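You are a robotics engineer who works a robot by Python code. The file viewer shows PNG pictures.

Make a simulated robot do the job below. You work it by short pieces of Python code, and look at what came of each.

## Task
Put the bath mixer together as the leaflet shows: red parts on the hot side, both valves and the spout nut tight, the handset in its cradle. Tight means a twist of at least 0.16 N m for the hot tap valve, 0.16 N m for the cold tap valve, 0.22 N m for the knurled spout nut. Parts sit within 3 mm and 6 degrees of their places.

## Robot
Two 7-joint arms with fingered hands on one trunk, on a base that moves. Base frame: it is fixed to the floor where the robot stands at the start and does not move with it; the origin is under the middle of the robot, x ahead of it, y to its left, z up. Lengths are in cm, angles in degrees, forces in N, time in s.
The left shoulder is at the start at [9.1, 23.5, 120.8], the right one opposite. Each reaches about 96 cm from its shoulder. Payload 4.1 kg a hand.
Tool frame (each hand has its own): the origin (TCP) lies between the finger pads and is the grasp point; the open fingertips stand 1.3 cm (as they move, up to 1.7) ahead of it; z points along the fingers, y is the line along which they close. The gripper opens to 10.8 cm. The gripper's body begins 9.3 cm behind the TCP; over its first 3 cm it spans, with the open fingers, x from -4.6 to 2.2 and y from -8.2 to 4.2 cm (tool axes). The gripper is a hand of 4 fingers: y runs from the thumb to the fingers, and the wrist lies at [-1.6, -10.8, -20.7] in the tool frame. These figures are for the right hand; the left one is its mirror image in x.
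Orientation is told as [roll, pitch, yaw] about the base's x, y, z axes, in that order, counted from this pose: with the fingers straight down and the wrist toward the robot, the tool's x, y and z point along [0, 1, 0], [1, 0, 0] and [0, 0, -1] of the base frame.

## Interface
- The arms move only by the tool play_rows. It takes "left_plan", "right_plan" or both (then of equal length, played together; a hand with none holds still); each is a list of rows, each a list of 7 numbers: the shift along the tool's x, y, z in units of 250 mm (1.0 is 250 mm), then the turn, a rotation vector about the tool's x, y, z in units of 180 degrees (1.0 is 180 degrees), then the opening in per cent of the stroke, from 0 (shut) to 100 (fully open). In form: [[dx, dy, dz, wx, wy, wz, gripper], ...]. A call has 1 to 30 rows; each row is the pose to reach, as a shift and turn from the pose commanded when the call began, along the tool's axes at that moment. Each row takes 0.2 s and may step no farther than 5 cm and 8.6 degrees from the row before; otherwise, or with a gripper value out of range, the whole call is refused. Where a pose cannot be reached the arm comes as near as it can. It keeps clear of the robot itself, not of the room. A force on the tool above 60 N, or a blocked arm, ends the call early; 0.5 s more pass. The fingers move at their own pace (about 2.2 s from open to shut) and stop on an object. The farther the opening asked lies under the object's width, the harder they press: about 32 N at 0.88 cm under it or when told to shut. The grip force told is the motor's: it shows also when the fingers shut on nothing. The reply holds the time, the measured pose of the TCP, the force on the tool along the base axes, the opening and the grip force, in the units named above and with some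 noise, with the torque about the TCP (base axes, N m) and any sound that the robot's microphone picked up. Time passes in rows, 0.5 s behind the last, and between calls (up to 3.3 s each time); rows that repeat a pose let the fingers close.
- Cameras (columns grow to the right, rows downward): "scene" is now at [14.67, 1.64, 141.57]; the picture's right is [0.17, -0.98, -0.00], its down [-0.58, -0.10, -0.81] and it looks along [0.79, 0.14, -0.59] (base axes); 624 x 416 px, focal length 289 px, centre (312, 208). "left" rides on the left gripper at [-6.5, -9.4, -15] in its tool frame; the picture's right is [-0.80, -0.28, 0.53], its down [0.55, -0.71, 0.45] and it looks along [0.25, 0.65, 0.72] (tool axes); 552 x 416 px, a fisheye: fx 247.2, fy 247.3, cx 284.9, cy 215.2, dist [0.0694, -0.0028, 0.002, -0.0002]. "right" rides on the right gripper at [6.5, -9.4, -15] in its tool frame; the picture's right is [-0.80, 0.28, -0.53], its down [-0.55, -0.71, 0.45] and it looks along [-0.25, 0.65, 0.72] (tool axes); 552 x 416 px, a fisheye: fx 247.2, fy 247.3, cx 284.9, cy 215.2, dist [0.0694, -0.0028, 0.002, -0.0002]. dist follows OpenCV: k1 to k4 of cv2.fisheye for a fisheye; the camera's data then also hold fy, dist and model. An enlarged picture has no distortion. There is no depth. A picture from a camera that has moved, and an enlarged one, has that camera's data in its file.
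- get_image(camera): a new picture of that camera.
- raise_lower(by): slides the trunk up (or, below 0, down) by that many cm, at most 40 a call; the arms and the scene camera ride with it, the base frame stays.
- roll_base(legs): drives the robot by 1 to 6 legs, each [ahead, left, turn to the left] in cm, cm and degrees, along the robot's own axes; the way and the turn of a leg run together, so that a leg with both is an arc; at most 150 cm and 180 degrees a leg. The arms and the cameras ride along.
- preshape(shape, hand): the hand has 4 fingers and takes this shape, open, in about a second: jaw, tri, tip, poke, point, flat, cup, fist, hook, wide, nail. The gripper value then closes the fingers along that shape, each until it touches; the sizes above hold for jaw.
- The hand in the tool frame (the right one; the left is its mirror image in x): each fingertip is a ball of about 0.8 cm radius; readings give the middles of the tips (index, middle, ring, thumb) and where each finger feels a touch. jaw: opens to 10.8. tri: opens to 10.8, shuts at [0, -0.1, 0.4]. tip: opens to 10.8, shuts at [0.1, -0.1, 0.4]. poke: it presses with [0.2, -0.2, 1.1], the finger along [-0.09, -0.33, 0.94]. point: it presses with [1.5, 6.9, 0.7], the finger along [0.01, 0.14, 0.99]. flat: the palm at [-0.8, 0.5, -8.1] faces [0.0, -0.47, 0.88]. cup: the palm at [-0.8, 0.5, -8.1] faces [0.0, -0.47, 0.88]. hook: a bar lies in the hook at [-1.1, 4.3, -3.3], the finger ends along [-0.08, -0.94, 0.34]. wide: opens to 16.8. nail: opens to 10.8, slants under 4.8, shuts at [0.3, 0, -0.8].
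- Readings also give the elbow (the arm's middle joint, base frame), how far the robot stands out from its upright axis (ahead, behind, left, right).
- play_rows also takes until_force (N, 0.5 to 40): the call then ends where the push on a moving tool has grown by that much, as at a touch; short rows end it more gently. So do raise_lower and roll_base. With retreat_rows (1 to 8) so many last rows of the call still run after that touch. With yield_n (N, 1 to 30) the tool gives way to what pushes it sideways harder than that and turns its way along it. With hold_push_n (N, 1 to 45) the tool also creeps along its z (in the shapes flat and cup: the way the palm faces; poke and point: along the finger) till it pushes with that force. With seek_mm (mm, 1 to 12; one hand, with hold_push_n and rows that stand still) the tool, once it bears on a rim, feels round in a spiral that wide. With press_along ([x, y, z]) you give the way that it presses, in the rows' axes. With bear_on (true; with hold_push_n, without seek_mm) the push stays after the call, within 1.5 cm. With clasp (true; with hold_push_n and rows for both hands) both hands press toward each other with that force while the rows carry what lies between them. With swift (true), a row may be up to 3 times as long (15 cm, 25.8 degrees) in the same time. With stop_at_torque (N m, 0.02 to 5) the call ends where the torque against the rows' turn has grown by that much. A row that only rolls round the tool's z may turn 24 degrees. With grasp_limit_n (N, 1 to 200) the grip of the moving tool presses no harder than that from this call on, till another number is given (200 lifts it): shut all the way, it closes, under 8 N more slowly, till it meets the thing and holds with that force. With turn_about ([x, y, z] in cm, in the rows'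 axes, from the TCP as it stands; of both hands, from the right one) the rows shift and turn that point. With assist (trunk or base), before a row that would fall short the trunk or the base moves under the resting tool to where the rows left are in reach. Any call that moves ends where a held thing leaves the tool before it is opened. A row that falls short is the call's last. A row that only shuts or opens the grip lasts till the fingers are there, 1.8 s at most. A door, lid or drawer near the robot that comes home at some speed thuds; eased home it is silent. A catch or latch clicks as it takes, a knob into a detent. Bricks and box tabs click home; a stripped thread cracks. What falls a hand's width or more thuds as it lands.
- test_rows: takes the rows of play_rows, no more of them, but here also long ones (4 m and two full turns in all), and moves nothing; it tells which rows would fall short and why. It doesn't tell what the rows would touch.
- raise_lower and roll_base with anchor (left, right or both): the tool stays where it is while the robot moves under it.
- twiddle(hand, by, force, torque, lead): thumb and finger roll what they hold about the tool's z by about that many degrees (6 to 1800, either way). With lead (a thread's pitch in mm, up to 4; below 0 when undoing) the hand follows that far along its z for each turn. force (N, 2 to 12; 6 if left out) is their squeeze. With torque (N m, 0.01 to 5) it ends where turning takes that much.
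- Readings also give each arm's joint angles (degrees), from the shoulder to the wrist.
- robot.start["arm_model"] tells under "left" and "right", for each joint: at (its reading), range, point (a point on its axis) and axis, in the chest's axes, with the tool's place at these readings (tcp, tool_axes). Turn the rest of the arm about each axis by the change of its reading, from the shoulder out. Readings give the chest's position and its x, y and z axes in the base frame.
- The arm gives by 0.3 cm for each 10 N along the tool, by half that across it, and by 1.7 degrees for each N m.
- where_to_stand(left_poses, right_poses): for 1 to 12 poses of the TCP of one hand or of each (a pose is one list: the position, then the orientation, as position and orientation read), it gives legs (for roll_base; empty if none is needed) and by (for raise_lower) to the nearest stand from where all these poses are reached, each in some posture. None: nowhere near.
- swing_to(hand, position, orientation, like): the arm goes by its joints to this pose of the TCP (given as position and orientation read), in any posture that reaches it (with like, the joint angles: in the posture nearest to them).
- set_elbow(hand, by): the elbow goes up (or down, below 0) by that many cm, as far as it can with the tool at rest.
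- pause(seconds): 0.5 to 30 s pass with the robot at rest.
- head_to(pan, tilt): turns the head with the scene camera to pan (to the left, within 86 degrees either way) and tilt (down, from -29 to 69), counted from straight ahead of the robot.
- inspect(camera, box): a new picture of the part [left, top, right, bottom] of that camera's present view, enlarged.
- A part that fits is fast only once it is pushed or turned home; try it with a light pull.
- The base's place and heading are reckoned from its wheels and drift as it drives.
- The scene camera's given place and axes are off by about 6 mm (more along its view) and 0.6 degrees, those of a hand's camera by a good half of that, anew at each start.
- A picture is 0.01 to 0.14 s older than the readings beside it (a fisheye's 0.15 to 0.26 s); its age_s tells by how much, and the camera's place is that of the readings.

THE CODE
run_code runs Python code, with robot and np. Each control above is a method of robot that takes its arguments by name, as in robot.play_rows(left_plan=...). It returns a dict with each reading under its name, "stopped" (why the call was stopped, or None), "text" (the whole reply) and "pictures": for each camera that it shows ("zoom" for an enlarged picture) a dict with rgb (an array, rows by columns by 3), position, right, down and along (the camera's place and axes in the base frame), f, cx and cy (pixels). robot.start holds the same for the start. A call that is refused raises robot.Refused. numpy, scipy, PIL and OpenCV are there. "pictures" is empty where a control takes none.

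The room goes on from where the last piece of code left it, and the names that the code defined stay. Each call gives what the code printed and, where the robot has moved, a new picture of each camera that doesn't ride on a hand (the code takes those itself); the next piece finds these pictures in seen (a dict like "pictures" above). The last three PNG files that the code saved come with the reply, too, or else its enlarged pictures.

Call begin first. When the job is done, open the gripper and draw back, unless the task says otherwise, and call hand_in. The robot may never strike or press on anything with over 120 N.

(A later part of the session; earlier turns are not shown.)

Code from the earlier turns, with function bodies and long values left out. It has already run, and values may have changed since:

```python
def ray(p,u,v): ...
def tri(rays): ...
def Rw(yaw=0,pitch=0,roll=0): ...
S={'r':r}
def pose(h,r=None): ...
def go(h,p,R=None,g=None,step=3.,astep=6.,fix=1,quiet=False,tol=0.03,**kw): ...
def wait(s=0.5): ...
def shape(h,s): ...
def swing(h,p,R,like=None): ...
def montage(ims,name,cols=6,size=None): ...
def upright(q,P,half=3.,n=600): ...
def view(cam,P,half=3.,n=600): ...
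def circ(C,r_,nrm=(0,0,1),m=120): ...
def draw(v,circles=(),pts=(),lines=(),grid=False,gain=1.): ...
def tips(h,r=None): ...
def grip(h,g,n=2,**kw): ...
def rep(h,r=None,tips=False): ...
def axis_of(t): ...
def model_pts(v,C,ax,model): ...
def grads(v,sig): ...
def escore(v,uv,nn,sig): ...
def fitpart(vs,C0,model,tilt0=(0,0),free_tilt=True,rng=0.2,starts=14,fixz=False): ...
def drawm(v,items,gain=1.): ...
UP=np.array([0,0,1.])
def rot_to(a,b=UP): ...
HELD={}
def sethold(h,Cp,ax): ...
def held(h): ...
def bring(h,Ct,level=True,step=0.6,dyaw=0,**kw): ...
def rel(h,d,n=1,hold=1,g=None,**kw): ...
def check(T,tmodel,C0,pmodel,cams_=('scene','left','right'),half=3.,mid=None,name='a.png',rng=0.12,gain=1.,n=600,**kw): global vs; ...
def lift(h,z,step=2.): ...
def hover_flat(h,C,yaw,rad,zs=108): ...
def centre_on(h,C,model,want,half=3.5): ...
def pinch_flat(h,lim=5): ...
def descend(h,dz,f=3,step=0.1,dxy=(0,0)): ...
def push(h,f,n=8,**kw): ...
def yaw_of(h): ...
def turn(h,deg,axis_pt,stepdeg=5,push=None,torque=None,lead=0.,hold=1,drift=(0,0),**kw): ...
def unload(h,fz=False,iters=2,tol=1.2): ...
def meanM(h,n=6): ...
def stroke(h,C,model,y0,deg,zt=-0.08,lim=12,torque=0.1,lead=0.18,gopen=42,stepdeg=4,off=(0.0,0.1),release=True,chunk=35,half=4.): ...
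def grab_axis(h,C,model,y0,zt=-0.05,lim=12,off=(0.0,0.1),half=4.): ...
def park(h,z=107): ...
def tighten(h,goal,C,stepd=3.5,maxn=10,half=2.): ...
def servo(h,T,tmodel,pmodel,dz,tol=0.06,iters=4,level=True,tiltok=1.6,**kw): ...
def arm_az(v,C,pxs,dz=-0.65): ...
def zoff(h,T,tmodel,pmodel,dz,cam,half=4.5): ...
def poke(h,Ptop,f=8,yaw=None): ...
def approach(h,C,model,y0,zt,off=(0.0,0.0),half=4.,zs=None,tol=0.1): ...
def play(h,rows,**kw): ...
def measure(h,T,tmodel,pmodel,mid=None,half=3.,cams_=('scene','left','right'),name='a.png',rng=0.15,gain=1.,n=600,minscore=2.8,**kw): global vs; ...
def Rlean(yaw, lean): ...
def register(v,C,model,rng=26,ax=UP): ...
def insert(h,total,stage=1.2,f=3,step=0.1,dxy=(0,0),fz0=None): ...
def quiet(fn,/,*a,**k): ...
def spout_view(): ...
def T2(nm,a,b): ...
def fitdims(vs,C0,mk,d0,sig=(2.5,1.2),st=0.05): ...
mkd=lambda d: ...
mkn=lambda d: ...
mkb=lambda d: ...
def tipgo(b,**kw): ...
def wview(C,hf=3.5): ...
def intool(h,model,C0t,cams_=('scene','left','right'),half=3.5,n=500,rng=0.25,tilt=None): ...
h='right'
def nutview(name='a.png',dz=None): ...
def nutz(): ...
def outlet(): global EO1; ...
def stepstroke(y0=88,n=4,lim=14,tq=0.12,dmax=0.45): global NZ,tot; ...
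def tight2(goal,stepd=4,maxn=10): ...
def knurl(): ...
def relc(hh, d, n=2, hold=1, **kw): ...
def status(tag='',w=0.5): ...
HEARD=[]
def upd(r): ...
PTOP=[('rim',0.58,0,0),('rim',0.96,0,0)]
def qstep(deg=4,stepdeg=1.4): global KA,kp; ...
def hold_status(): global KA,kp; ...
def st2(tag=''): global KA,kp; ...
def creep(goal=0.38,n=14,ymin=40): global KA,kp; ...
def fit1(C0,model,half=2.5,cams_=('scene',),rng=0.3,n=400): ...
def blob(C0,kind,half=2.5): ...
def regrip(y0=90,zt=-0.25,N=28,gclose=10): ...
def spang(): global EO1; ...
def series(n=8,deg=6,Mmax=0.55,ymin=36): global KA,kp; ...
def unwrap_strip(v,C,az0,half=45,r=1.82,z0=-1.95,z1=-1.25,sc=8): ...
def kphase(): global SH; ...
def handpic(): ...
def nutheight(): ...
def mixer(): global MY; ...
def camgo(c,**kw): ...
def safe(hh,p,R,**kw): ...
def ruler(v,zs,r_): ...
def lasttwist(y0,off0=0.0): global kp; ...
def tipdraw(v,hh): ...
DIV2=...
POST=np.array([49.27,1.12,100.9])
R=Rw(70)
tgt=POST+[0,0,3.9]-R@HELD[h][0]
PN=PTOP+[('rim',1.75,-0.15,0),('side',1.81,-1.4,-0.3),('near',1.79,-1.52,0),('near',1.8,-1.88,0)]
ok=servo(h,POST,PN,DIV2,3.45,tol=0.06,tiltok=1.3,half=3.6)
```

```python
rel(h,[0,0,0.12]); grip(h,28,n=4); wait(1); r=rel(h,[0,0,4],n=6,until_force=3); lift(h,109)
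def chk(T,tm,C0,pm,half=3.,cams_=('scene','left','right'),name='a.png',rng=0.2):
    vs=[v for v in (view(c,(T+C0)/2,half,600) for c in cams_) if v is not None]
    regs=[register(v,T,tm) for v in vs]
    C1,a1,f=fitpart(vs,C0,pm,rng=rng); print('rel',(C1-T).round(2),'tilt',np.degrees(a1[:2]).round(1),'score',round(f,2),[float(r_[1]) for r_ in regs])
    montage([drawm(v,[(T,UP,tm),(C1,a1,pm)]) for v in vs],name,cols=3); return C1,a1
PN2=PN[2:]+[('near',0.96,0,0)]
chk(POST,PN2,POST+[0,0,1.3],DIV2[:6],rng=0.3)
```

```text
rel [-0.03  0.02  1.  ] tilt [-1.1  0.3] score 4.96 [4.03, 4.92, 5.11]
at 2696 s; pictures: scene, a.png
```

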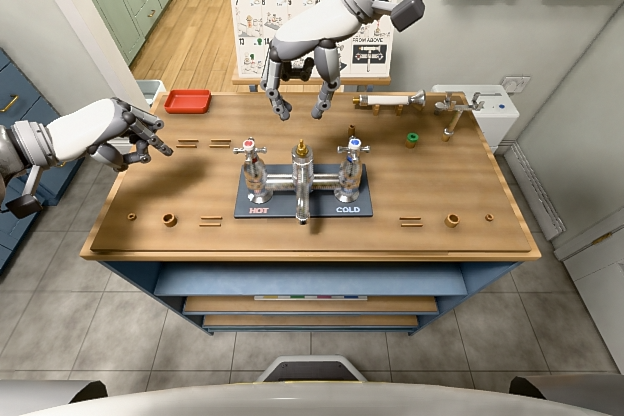

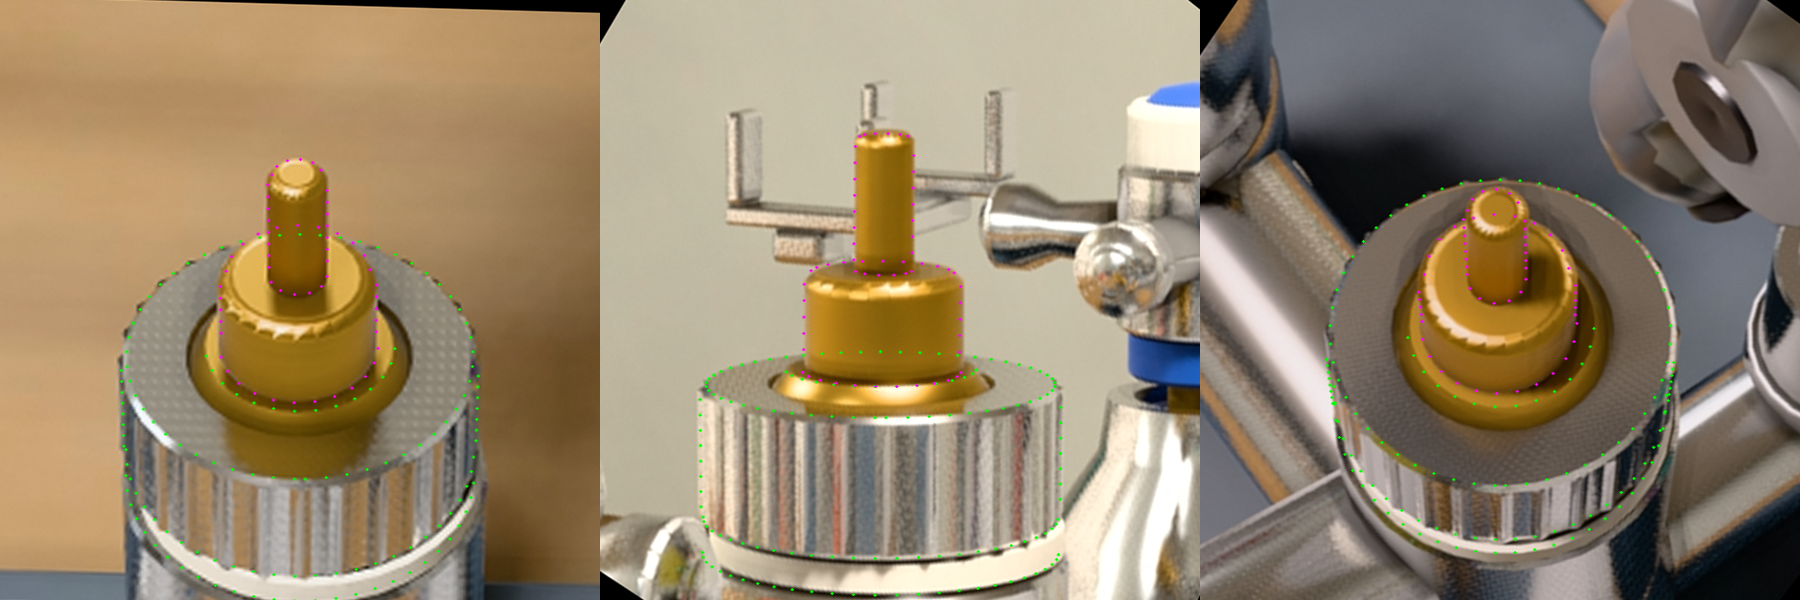

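```python
safe(h,[60,-22,121],Rw(70))
try: swing(h,[60,-22,121],Rw(70),like=[56,70,-30,115,100,-78,-9])
except robot.Refused as e: print('refused',e)
rep(h,tips=True); print(S['r']['right_elbow'])
safe(h,[74,-30,108],Rw(45)); wait(.5); rep(h,tips=True)
KN=np.array([76.3,-33.82,89.93])
ims=[view(c,KN+[0,0,-1],3.5,600)['rgb'] for c in('scene',h)]+[view(c,np.array([74,-27,91.]),15,600)['rgb'] for c in('scene',h)]
montage(ims,'a.png',cols=2)
```

```text
right t 2702.6 p [ 59.89 -22.12 120.96] o [-0.  -0.1 70.1] F [-0.   0.4  0. ] M [ 0.01 -0.01  0.  ] w 3.11 gf 0.1 stop None
    tips [[0.91, 2.28, 0.38], [-0.85, 2.36, 0.45], [-2.67, -0.88, -6.0], [-0.09, -2.37, 0.35]] q [77.8, 68.8, -35.7, 104.4, 113.3, -84.3, -10.1]
[65.88, -46.85, 124.63]
right t 2705.2 p [ 74.15 -29.99 107.84] o [-0.1  0.1 44.8] F [ 0.  -0.1  0. ] M [-0.01 -0.02 -0.01] w 3.11 gf 0.1 stop None
    tips [[0.91, 2.28, 0.38], [-0.85, 2.36, 0.45], [-2.67, -0.88, -6.0], [-0.09, -2.37, 0.35]] q [69.1, 62.6, -44.1, 88.1, 91.6, -72.2, -6.4]
at 2705 s; pictures: scene, a.png
```

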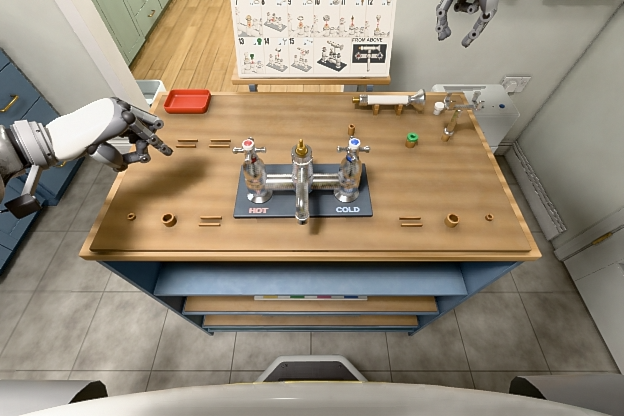

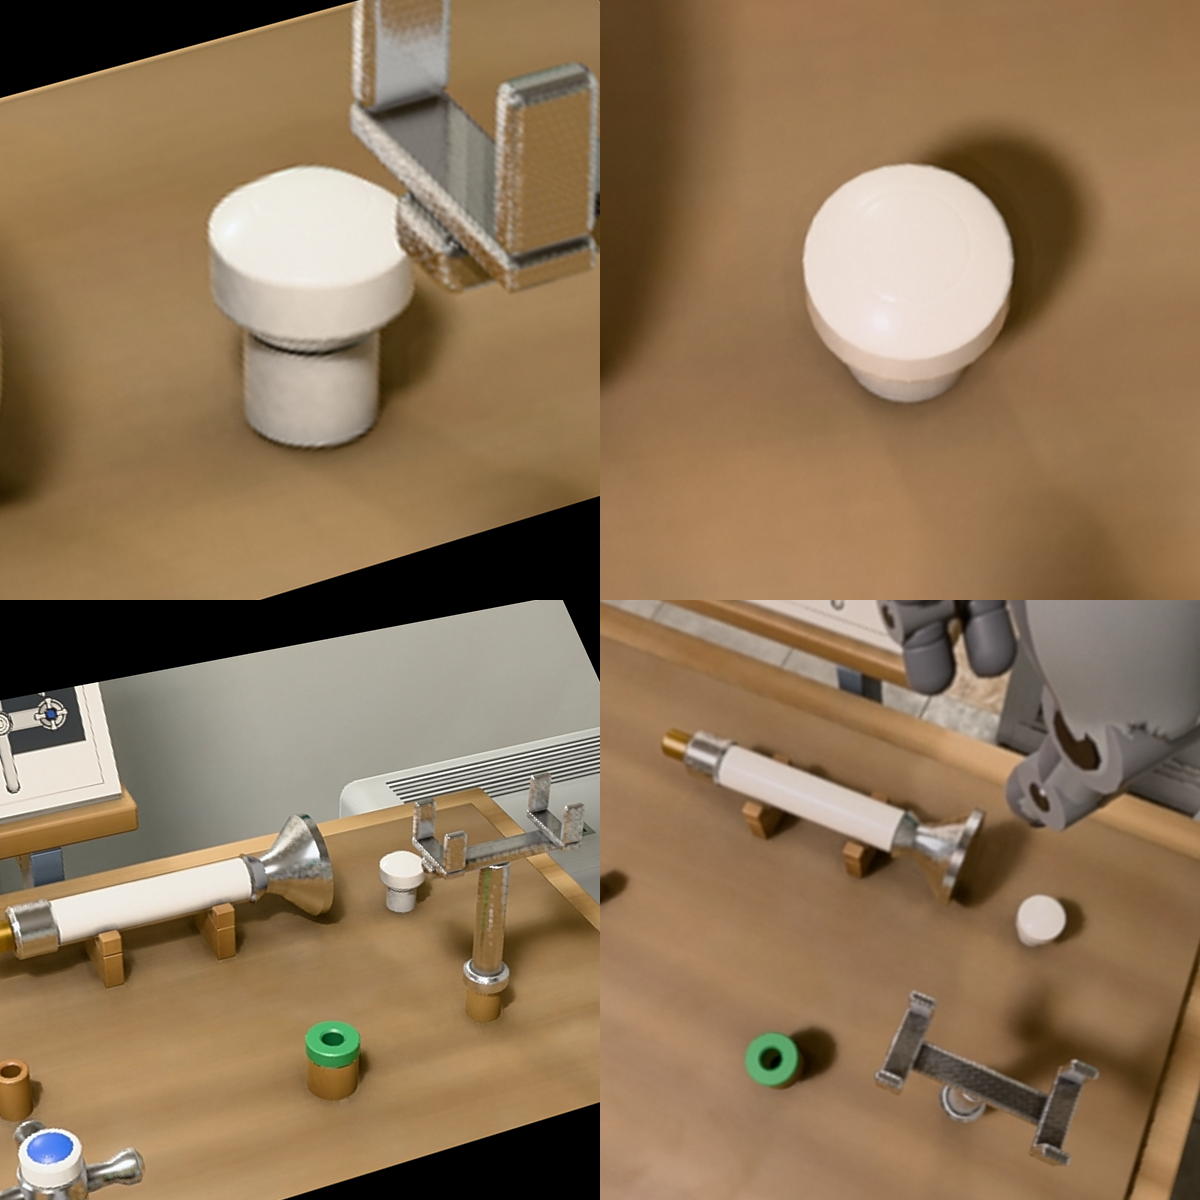

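```python
vk=[view(c,KN+[0,0,-1],3.5,600) for c in('scene',h)]
C0,e=tri([ray(vk[0],311,228),ray(vk[1],309,263)]); print(C0,e)
mk=lambda d:[('rim',d[0],0,0),('side',d[0],-d[1]+.05,-0.05),('near',d[0],-d[1],0),('near',d[2],-d[3],0),('side',d[2],-d[3]+0.1,-d[3]+0.8)]
C,d,f=fitdims(vk,C0,mk,[1.19,0.75,0.8,2.5]); print(C,d,f); KNOB=mk(d); KNC=C.copy()
vw=[view(c,np.array([74,-27,91.]),15,1200) for c in('scene',h)]
montage([drawm(v,[(C,UP,KNOB)]) for v in vk],'a.png'); montage([v['rgb'] for v in vw],'b.png')
```

```text
[ 76.337 -33.96   89.871] [0.027844670666835714, 0.027844670666834184]
[ 76.372 -33.932  89.907] [1.196 0.795 0.738 2.622] 4.66556257258265
at 2705 s; pictures: a.png
```

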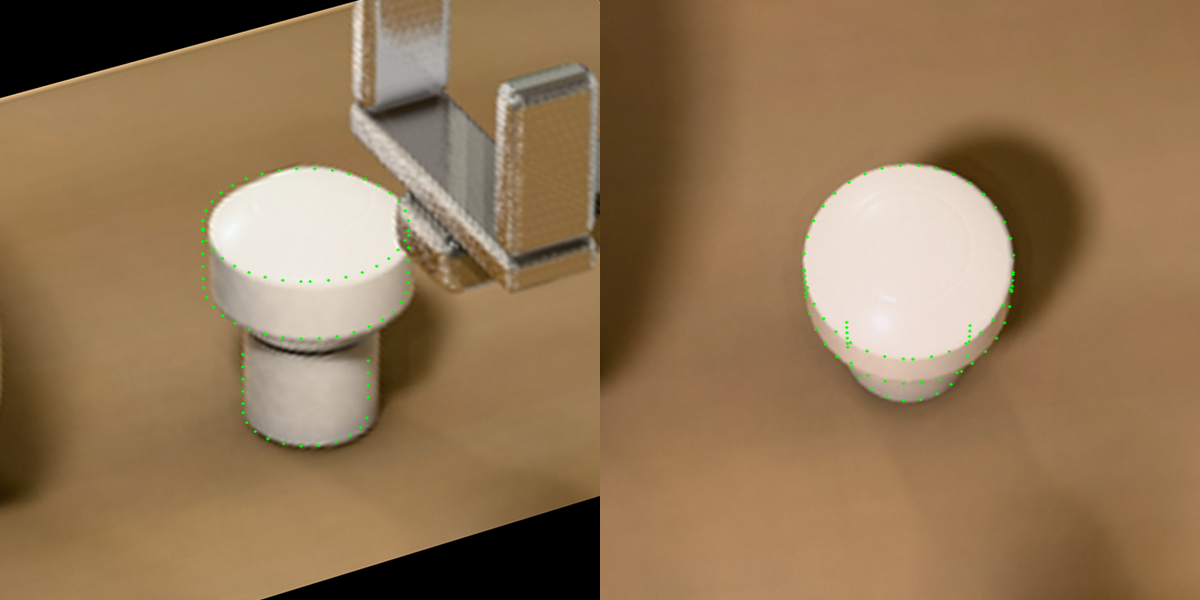

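```python
KNOB=[('rim',1.19,0,0),('side',1.19,-0.72,-0.06),('near',1.19,-0.78,0),('near',0.78,-2.62,0),('side',0.79,-2.5,-1.7)]
KNC=np.array([76.36,-33.97,89.83])
vw=[view(c,np.array([74,-27,91.]),15,900) for c in('scene',h)]
montage([v['rgb'] for v in vw],'b.png')
```

```text
at 2705 s; pictures: b.png
```

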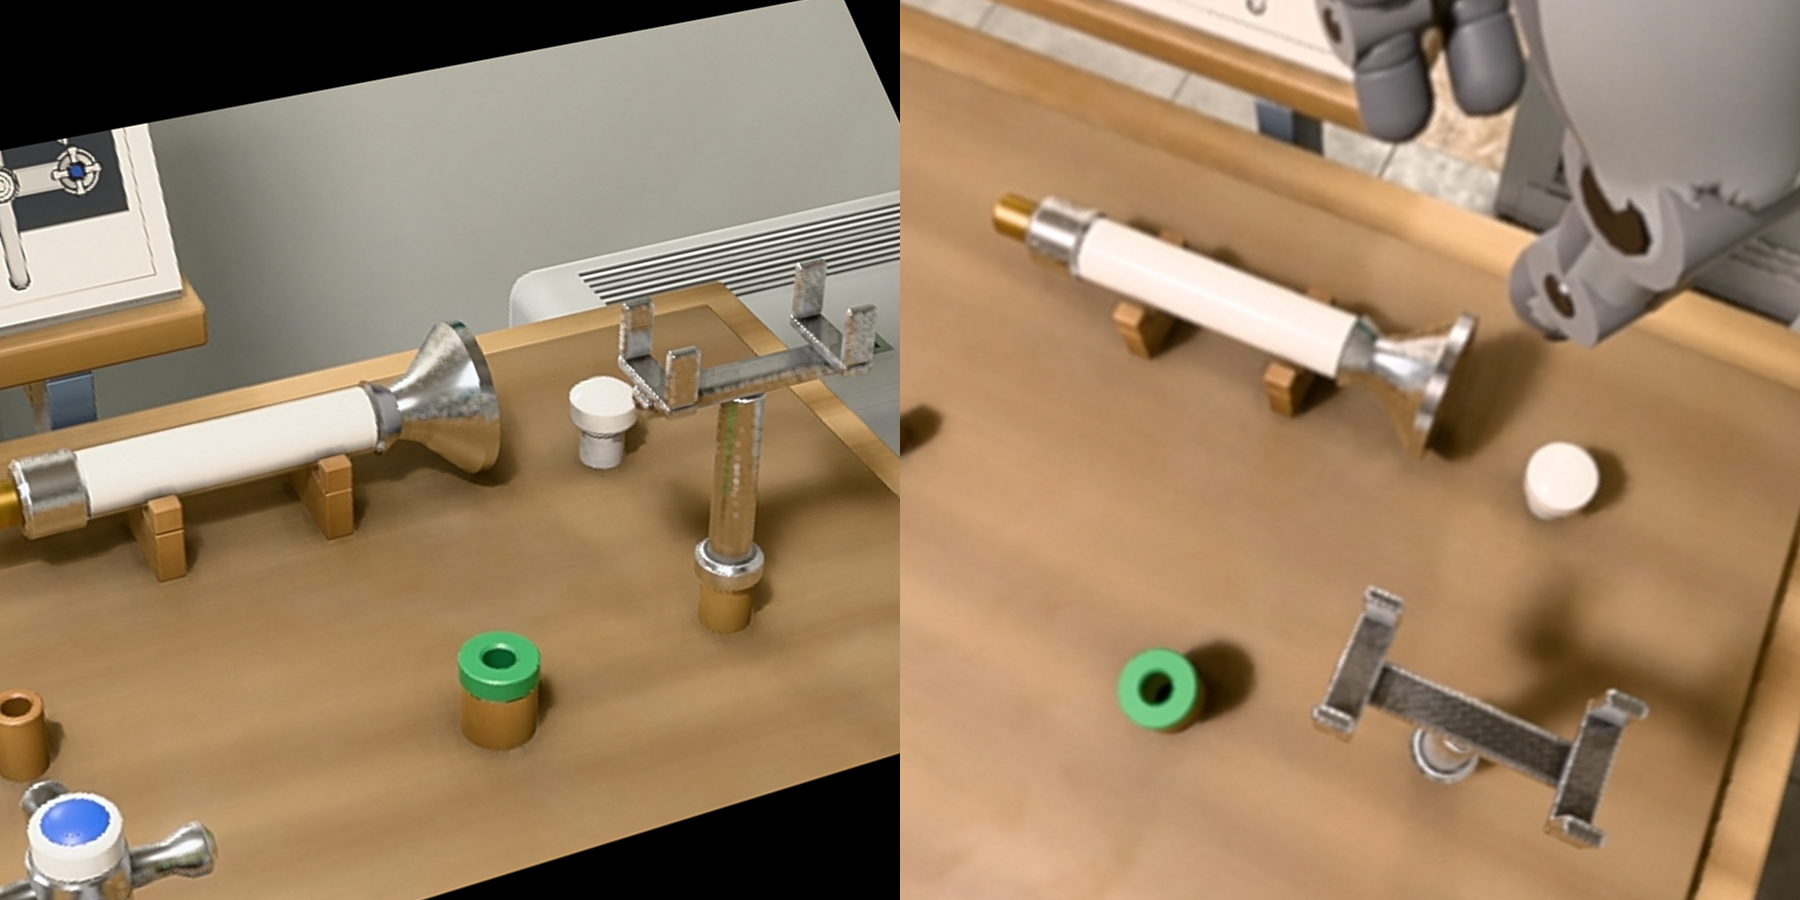

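```python
def TT(a,b): P,e=tri([ray(vw[0],*a),ray(vw[1],b[0]-900,b[1])]); return P.round(2),round(e[0],2)
for nm,a,b in [('prong LF(far)',(636,302),(1384,597)),('prong LN',(683,351),(1334,714)),('prong RF',(811,262),(1627,702)),('prong RN',(861,310),(1577,831)),('collar',(729,555),(1444,745)),('bush',(499,656),(1157,686)),('white-left',(82,483),(1090,246)),('white-right',(372,417),(1347,346)),('face',(478,396),(1444,384))]:
    print(nm,TT(a,b))
```

```text
prong LF(far) (array([ 68.  , -30.45,  99.22]), 0.03)
prong LN (array([ 65.07, -30.45,  99.18]), 0.05)
prong RF (array([ 67.92, -36.45,  99.24]), 0.04)
prong RN (array([ 64.85, -36.31,  99.26]), 0.07)
collar (array([ 66.46, -33.44,  89.87]), 0.06)
bush (array([ 64.57, -24.45,  90.09]), 0.05)
white-left (array([ 77.6 , -15.27,  90.71]), 0.11)
white-right (array([ 77.53, -25.48,  90.64]), 0.17)
face (array([ 77.4 , -29.25,  90.65]), 0.32)
at 2705 s; pictures: none, as the robot has not moved
```

```python
grip(h,35,n=3)
R=Rw(24); c=KNC+[0,0,0.02]
safe(h,[c[0],c[1],106],R); r=go(h,c+[0,0,3.5],R,step=1.2,fix=1,tol=0.1,until_force=2.5); wait(.5); assert not r.get('stopped')
d,im=centre_on(h,KNC,KNOB,(0.0,0.05),half=3)
montage([im,view('scene',np.array([73,-33,95.]),10,600)['rgb'],view(h,np.array([76,-32,92.]),8,600)['rgb']],'a.png',cols=3)
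```

```text
right t 2713.7 p [ 76.39 -34.04  93.2 ] o [ 0.3 -0.2 23.6] F [-0.1 -0.4  0.1] M [ 0.02 -0.    0.01] w 3.76 gf 0.1 stop None
in tool [-0.14  0.04  3.36] score 5.01 world [ 76.49 -34.13  89.83]
at 2714 s; pictures: scene, a.png
```

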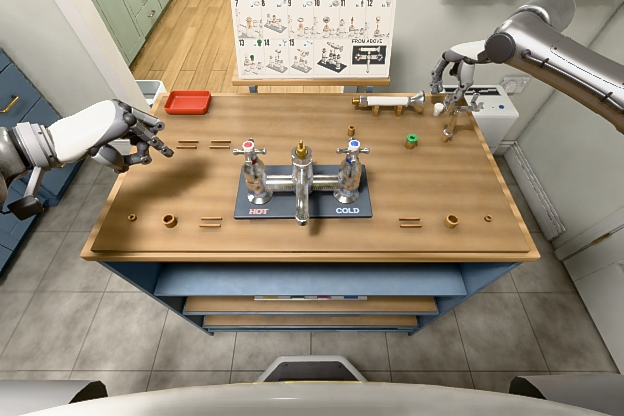

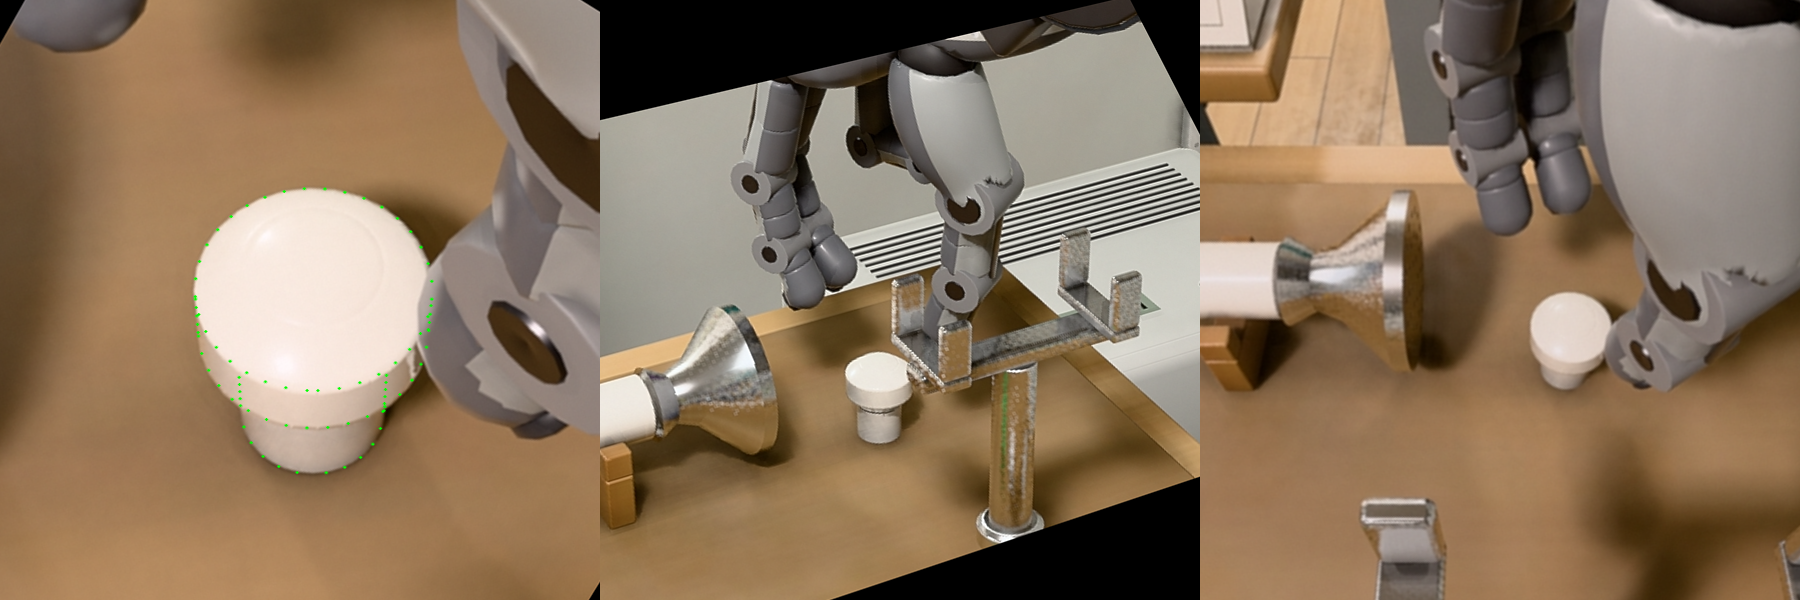

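```python
def twoview(C0,model,half=3.,rng=0.2,name='a.png',cams_=None,free_tilt=False):
    vs=[v for v in (view(c,C0,half,600) for c in (cams_ or (h,'scene'))) if v is not None]
    C,a,f=fitpart(vs,C0,model,free_tilt=free_tilt,rng=rng,starts=10); p,R=pose(h); loc=R.T@(C-p)
    print('two-view: world',C.round(2),'in tool',loc.round(2),'tilt',np.degrees(a[:2]).round(1),'score',round(f,2))
    ims=[]
    for v in vs: v2=dict(v,rgb=drawm(v,[(C,a,model)])); ims.append(tipdraw(v2,h))
    montage(ims,name,cols=len(ims)); return C,loc
p,R=pose(h); r=rel(h,[d[0]*.6,d[1]*.6,89.88-p[2]],n=8,until_force=2.); wait(.5); rep(h,r); assert not r.get('stopped')
for i in range(3):
    C,loc=twoview(KNC,KNOB); e=loc-np.array([0.0,0.05,0.0])
    if np.hypot(*e[:2])<0.1 and abs(e[2])<0.12: break
    rel(h,pose(h)[1]@e*0.6); wait(.5)
```

```text
right t 2716.2 p [ 76.44 -33.95  90.03] o [ 0.3 -0.2 23.6] F [ 0.3 -0.4  0.6] M [ 0.02 -0.    0.  ] w 3.76 gf 0.0 stop None
two-view: world [ 76.62 -34.12  89.69] in tool [-0.24  0.11  0.34] tilt [0. 0.] score 4.58
two-view: world [ 76.61 -34.15  89.97] in tool [ 0.02  0.26 -0.16] tilt [0. 0.] score 4.31
two-view: world [ 76.43 -34.07  89.77] in tool [ 0.09 -0.11  0.2 ] tilt [0. 0.] score 4.73
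at 2720 s; pictures: scene, a.png
```

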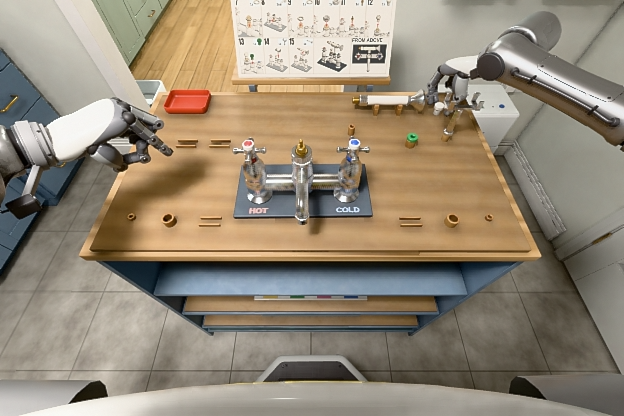

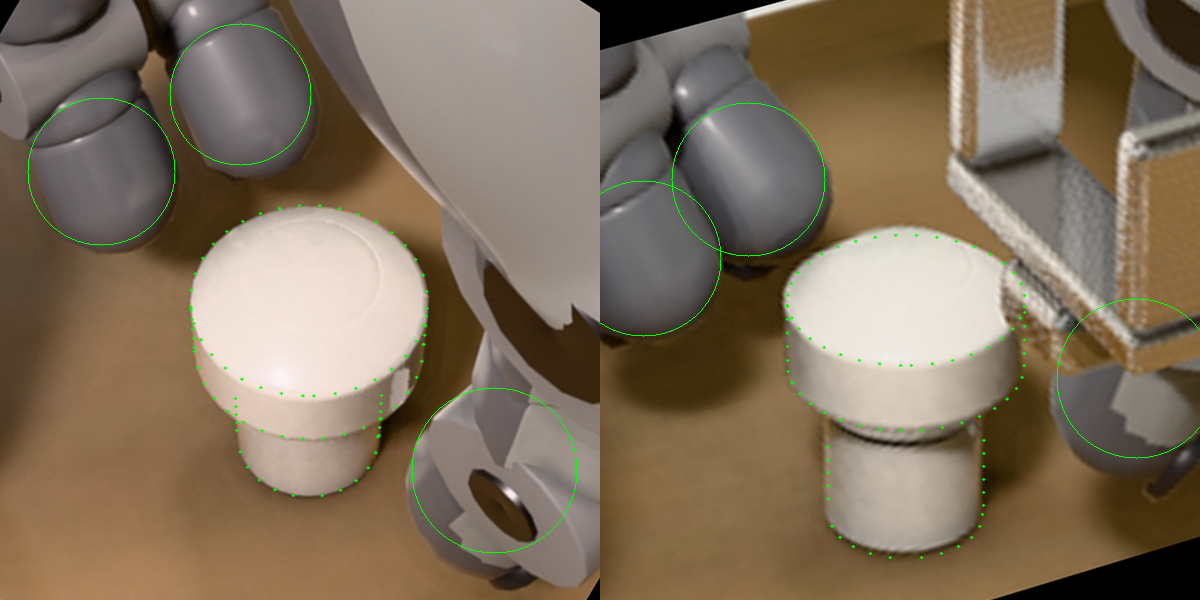

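```python
KNC=np.array([76.45,-34.07,89.8])
for i in range(4):
    d,im=centre_on(h,KNC,KNOB,(0.0,0.03),half=3); dz=89.83-pose(h)[0][2]
    if np.linalg.norm(d)<0.1 and abs(dz)<0.1: break
    rel(h,(d+[0,0,dz])*0.6); wait(.5)
grip(h,5,n=10,grasp_limit_n=5); rep(h); grip(h,5,n=4,grasp_limit_n=8); rep(h)
r=rel(h,[0,0,1.0],n=4,until_force=3); wait(1); rep(h)
twoview(pose(h)[0],KNOB,free_tilt=True)
```

```text
in tool [-0.04 -0.02 -0.13] score 5.86 world [ 76.52 -34.06  89.8 ]
in tool [0.19 0.11 0.04] score 5.95 world [ 76.49 -33.99  89.8 ]
in tool [0.18 0.11 0.04] score 5.95 world [ 76.5  -33.99  89.8 ]
in tool [-0.18  0.03 -0.05] score 5.98 world [ 76.56 -34.08  89.8 ]
right t 2726.6 p [ 76.51 -34.    89.9 ] o [ 0.3 -0.2 23.6] F [-0.   0.3  0.5] M [ 0.01 -0.   -0.03] w 1.43 gf 5.6 stop None
    | right_touch: [[0.54, 0.95, 0.43], [-0.67, 0.91, 0.47], -, [-0.09, -1.3, 0.26]]
right t 2727.9 p [ 76.51 -34.02  89.9 ] o [ 0.3 -0.2 23.6] F [-0.3  0.   0.3] M [-0.02  0.01 -0.02] w 1.34 gf 8.4 stop None
    | right_touch: [[0.55, 0.88, 0.54], [-0.62, 0.97, 0.47], -, [-0.05, -1.17, 0.25]]
right t 2730.2 p [ 76.48 -34.01  90.81] o [ 0.3 -0.2 23.6] F [ 0.2  0.2 -0.2] M [0.02 0.01 0.02] w 1.41 gf 7.7 stop None
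    | right_touch: [[0.71, 0.9, 0.52], [-0.58, 1.0, 0.48], -, [-0.07, -1.23, 0.23]]
two-view: world [ 76.22 -33.97  90.83] in tool [ 0.14 -0.22 -0.02] tilt [-0.4  1.1] score 4.06
at 2730 s; pictures: scene, a.png
```

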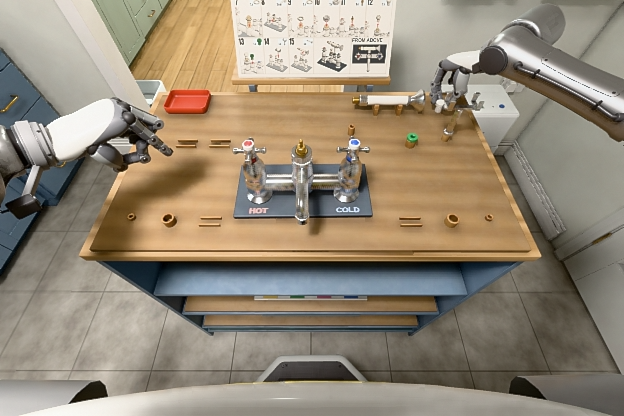

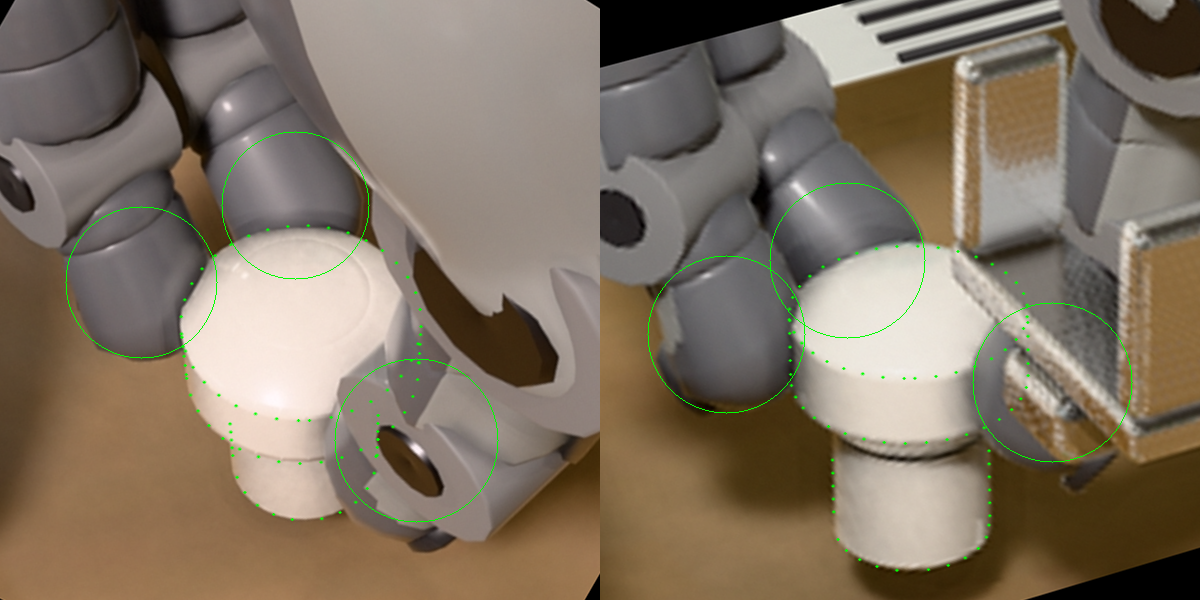

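```python
HELD[h]=(np.array([0.05,-0.12,0.0]),np.array([0,0,-1.]))
r=rel(h,[0,0,5],n=6,until_force=3); assert not r.get('stopped'); lift(h,111)
DT=POST+[-0.02,0.01,1.0]; DIVT=[('far',0.72,-0.03,0),('side',0.78,-0.9,-0.15),('near',0.78,-1.0,0),('side',0.29,0.1,1.24),('near',0.29,0.0,0),('near',1.75,-1.15,0),('side',1.81,-2.4,-1.3),('near',1.79,-2.52,0)]
R=Rw(65); tgt=DT+[0,0,4.6]-R@HELD[h][0]
safe(h,[tgt[0],tgt[1],111],R,step=2); r=go(h,tgt,R,step=1.0,fix=1,tol=.1,until_force=3); wait(.5); rep(h,tips=True)
measure(h,DT,DIVT,KNOB,mid=DT+[0,0,1.5],half=4.4,rng=0.2,minscore=0)
```

```text
right t 2742.7 p [ 49.39   1.2  106.49] o [-0.   0.2 64.8] F [-0.6 -1.  -0.7] M [-0.03  0.    0.05] w 1.37 gf 8.1 stop None
    | right_touch: [[0.6, 1.03, 0.49], [-0.62, 1.04, 0.42], -, [-0.09, -1.34, 0.28]]
right t 2743.2 p [ 49.36   1.21 106.5 ] o [-0.   0.2 64.8] F [-0.3  0.2 -0.3] M [-0.03  0.06  0.  ] w 1.37 gf 7.6 stop None
    | right_touch: [[0.57, 1.11, 0.49], [-0.63, 1.0, 0.42], -, [-0.09, -1.25, 0.27]]
    tips [[0.88, 1.36, 0.54], [-0.87, 1.45, 0.41], [-2.7, -0.53, -6.94], [-0.08, -1.88, 0.26]] q [74.8, 47.2, -52.6, 133.7, 75.7, -73.5, 36.8]
reg [((-0.9, -1.5), 4.97), ((-10.4, 1.6), 4.58), ((-4.6, 2.3), 4.63)] pred [ 0.02 -0.01  4.6 ] meas [0.155 0.014 4.506] tilt [-1.1  1.9] score 4.07
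at 2743 s; pictures: scene, a.png
```

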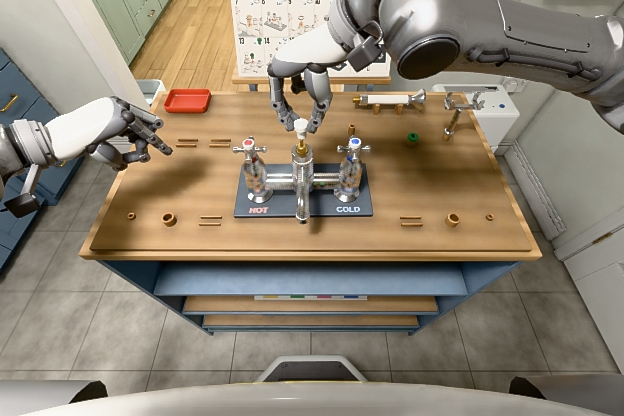

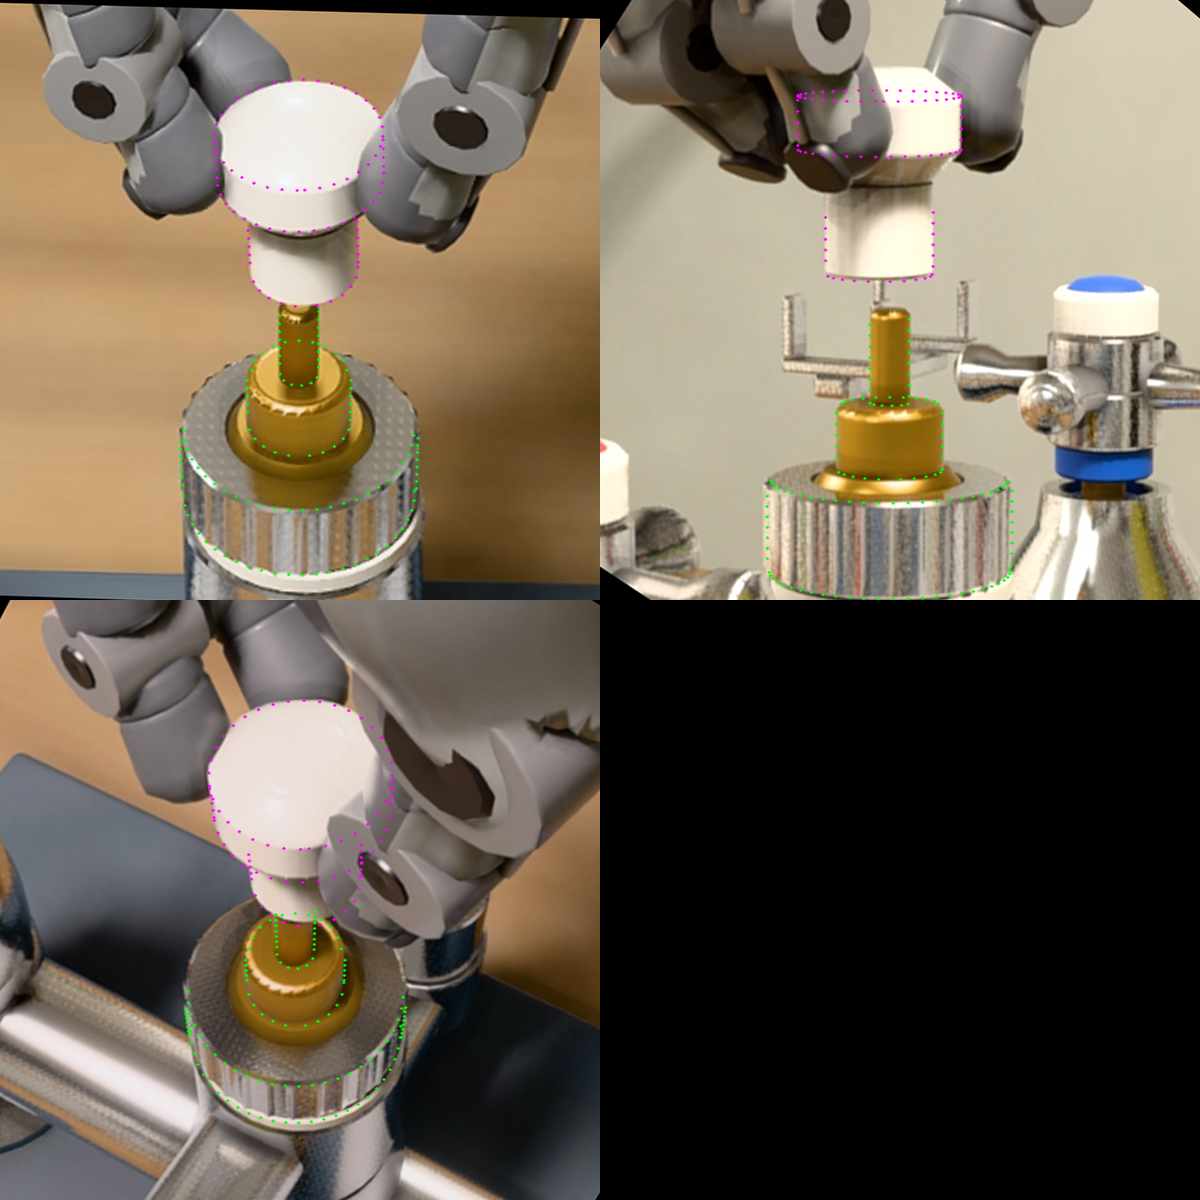

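```python
KNOB[3]=('near',0.77,-2.58,0)
ok=servo(h,DT,DIVT,KNOB,4.22,tol=0.05,tiltok=1.3,iters=6,mid=DT+[0,0,1.5],half=4.0); print(ok); rep(h)
if ok:
    Cp,ax=held(h); e=DT-(Cp-2.6*ax); print('bottom err',e.round(3))
    insert(h,1.75,stage=0.9,f=2.5,step=0.08,dxy=e[:2]*0.5)
    measure(h,DT,DIVT[1:3]+DIVT[5:],KNOB,mid=DT+[0,0,0.8],half=3.6,minscore=0)
```

```text
reg [((-1.7, 3.0), 4.44), ((-10.6, 2.2), 4.04), ((1.4, 4.4), 4.39)] pred [0.09 0.03 4.17] meas [ 0.043 -0.039  4.178] tilt [-0.  -0.4] score 4.33
reg [((-1.9, 1.2), 4.37), ((-10.8, 2.1), 4.09), ((-1.8, -9.4), 4.18)] pred [ 0.03 -0.09  4.24] meas [-0.03  -0.037  4.193] tilt [ 0.3 -0.1] score 4.28
True
right t 2745.6 p [ 49.29   1.17 106.23] o [ 1.8 -1.1 64.8] F [ 0.   0.2 -0.3] M [0.01 0.03 0.03] w 1.37 gf 8.0 stop None
    | right_touch: [[0.62, 1.0, 0.47], [-0.6, 0.98, 0.39], -, [-0.08, -1.19, 0.3]]
bottom err [ 0.046  0.033 -1.593]
down 0.88 F [ 0.1 -0.1 -0.1]  []
down 1.56 F [0.1 0.3 0.5] stop []
down 1.56 F [-0.2 -0.1  0.4] stop []
right t 2753.9 p [ 49.38   1.1  104.67] o [ 1.8 -1.1 64.8] F [-0.2 -0.1  0.4] M [ 0.02  0.01 -0.02] w 1.35 gf 7.9 stop None
    | right_touch: [[0.53, 1.04, 0.44], [-0.63, 0.95, 0.51], -, [-0.12, -1.16, 0.31]]
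reg [((0.4, -2.9), 4.56), ((-15.8, 2.7), 3.9), ((-0.0, -0.4), 4.7)] pred [ 0.06 -0.11  2.63] meas [ 0.004 -0.03   2.608] tilt [ 0.8 -0.6] score 4.01
at 2754 s; pictures: scene, a.png
```

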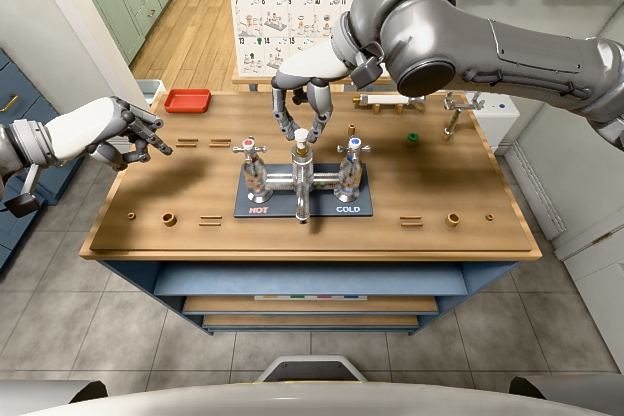

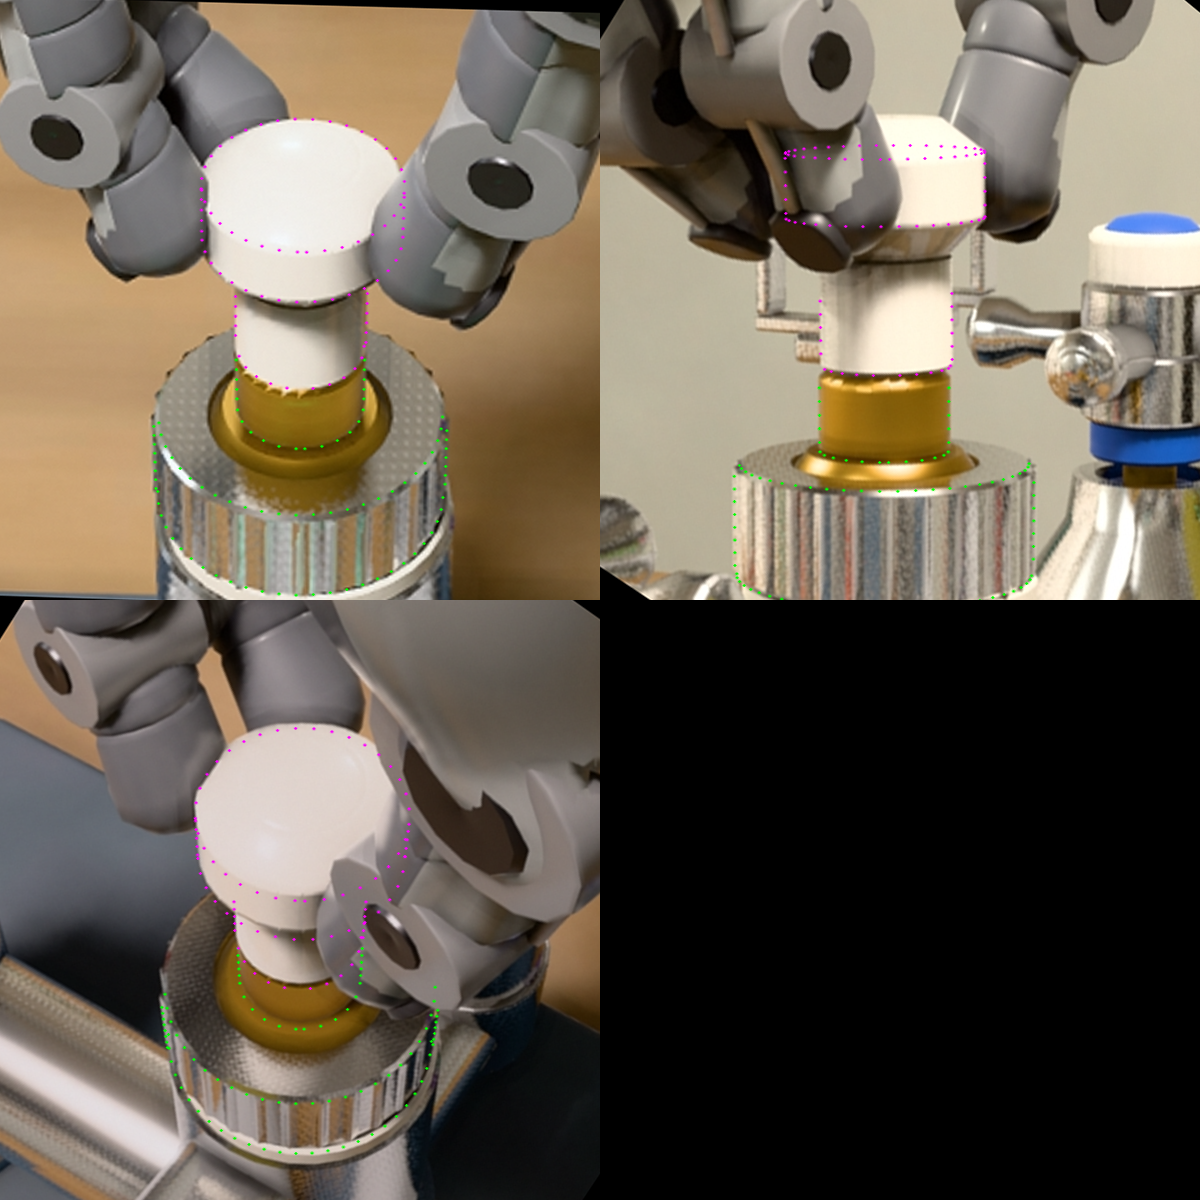

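```python
HEARD.clear()
r=push(h,5,n=8); wait(.5); rep(h)
rel(h,[0,0,0.1]); grip(h,36,n=4); wait(.5); r=rel(h,[0,0,4],n=5,until_force=3); lift(h,112)
C1,a1=chk(DT,DIVT[1:3]+DIVT[5:],DT+[0,0,2.6],KNOB,half=3.5)
shape(h,'poke'); grip(h,0,n=4); print(S['r']['right_fingertips'])
poke(h,C1+[0,0,0.45],f=12); print(HEARD)
rel(h,[0,0,3],n=4); lift(h,112)
C1,a1=chk(DT,DIVT[1:3]+DIVT[5:],DT+[0,0,2.6],KNOB,half=3.5,name='b.png')
```

```text
right t 2755.6 p [ 49.22   1.26 104.51] o [ 1.7 -1.2 64.7] F [0.2 0.2 4.4] M [-0.01 -0.01  0.  ] w 1.36 gf 7.6 stop None
    | right_touch: [[0.59, 1.02, 0.48], [-0.53, 0.99, 0.54], -, [-0.15, -1.21, 0.3]]
right t 2756.2 p [ 49.22   1.26 104.51] o [ 1.7 -1.2 64.7] F [ 0.1 -0.2  4.4] M [-0.01 -0.03 -0.01] w 1.36 gf 8.0 stop None
    | right_touch: [[0.66, 0.99, 0.51], [-0.6, 0.92, 0.47], -, [-0.13, -1.22, 0.32]]
   !! heard: snap 2759.0
   >> heard: snap t 2759.0
rel [-0.06 -0.02  2.75] tilt [-0.2  0.2] score 4.48 [3.93, 3.7, 4.79]
[[0.29, -0.09, 0.28], [-0.96, -0.35, -5.08], [-2.62, -0.78, -5.98], [0.58, -0.26, -4.4]]
right t 2772.1 p [ 49.39   1.13 106.05] o [ 1.6 -1.6 64.7] F [-0.1  0.3  1.6] M [ 0.02  0.01 -0.03] w 0.0 gf 0.0 stop stopped in row 10 (right hand): the force on the tool changed by as much as was asked; the commanded pose now lies on the row's line, as far along as the tool got
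    | right_touch: [[0.64, 0.39, 1.19], -, -, -]
    | stopped in row 10 (right hand): the force on the tool changed by as much as was asked; the commanded pose now lies on the row's line, as far along as the tool got
right t 2772.7 p [ 49.38   1.13 106.05] o [ 1.6 -1.6 64.7] F [ 0.3 -0.   1.6] M [-0.01  0.04 -0.02] w 0.0 gf 0.1 stop None
    | right_touch: [[0.45, 0.37, 1.15], -, -, -]
right t 2775.2 p [ 49.46   1.29 105.96] o [ 1.6 -1.9 64.7] F [ 0.7  1.2 11. ] M [ 0.06  0.09 -0.03] w 0.0 gf 0.2 stop None
    | right_touch: [[0.61, -0.1, 1.06], -, -, -]
right t 2775.7 p [ 49.48   1.29 105.95] o [ 1.6 -1.9 64.7] F [ 1.6  2.5 11.9] M [ 0.06  0.04 -0.02] w 0.0 gf 0.0 stop None
    | right_touch: [[0.65, -0.11, 1.07], -, -, -]
[(2759.0, 'heard: snap')]
rel [-0.09 -0.02  2.62] tilt [-0.5 -0. ] score 4.05 [3.99, 3.56, 4.3]
at 2778 s; pictures: scene, a.png, b.png
```

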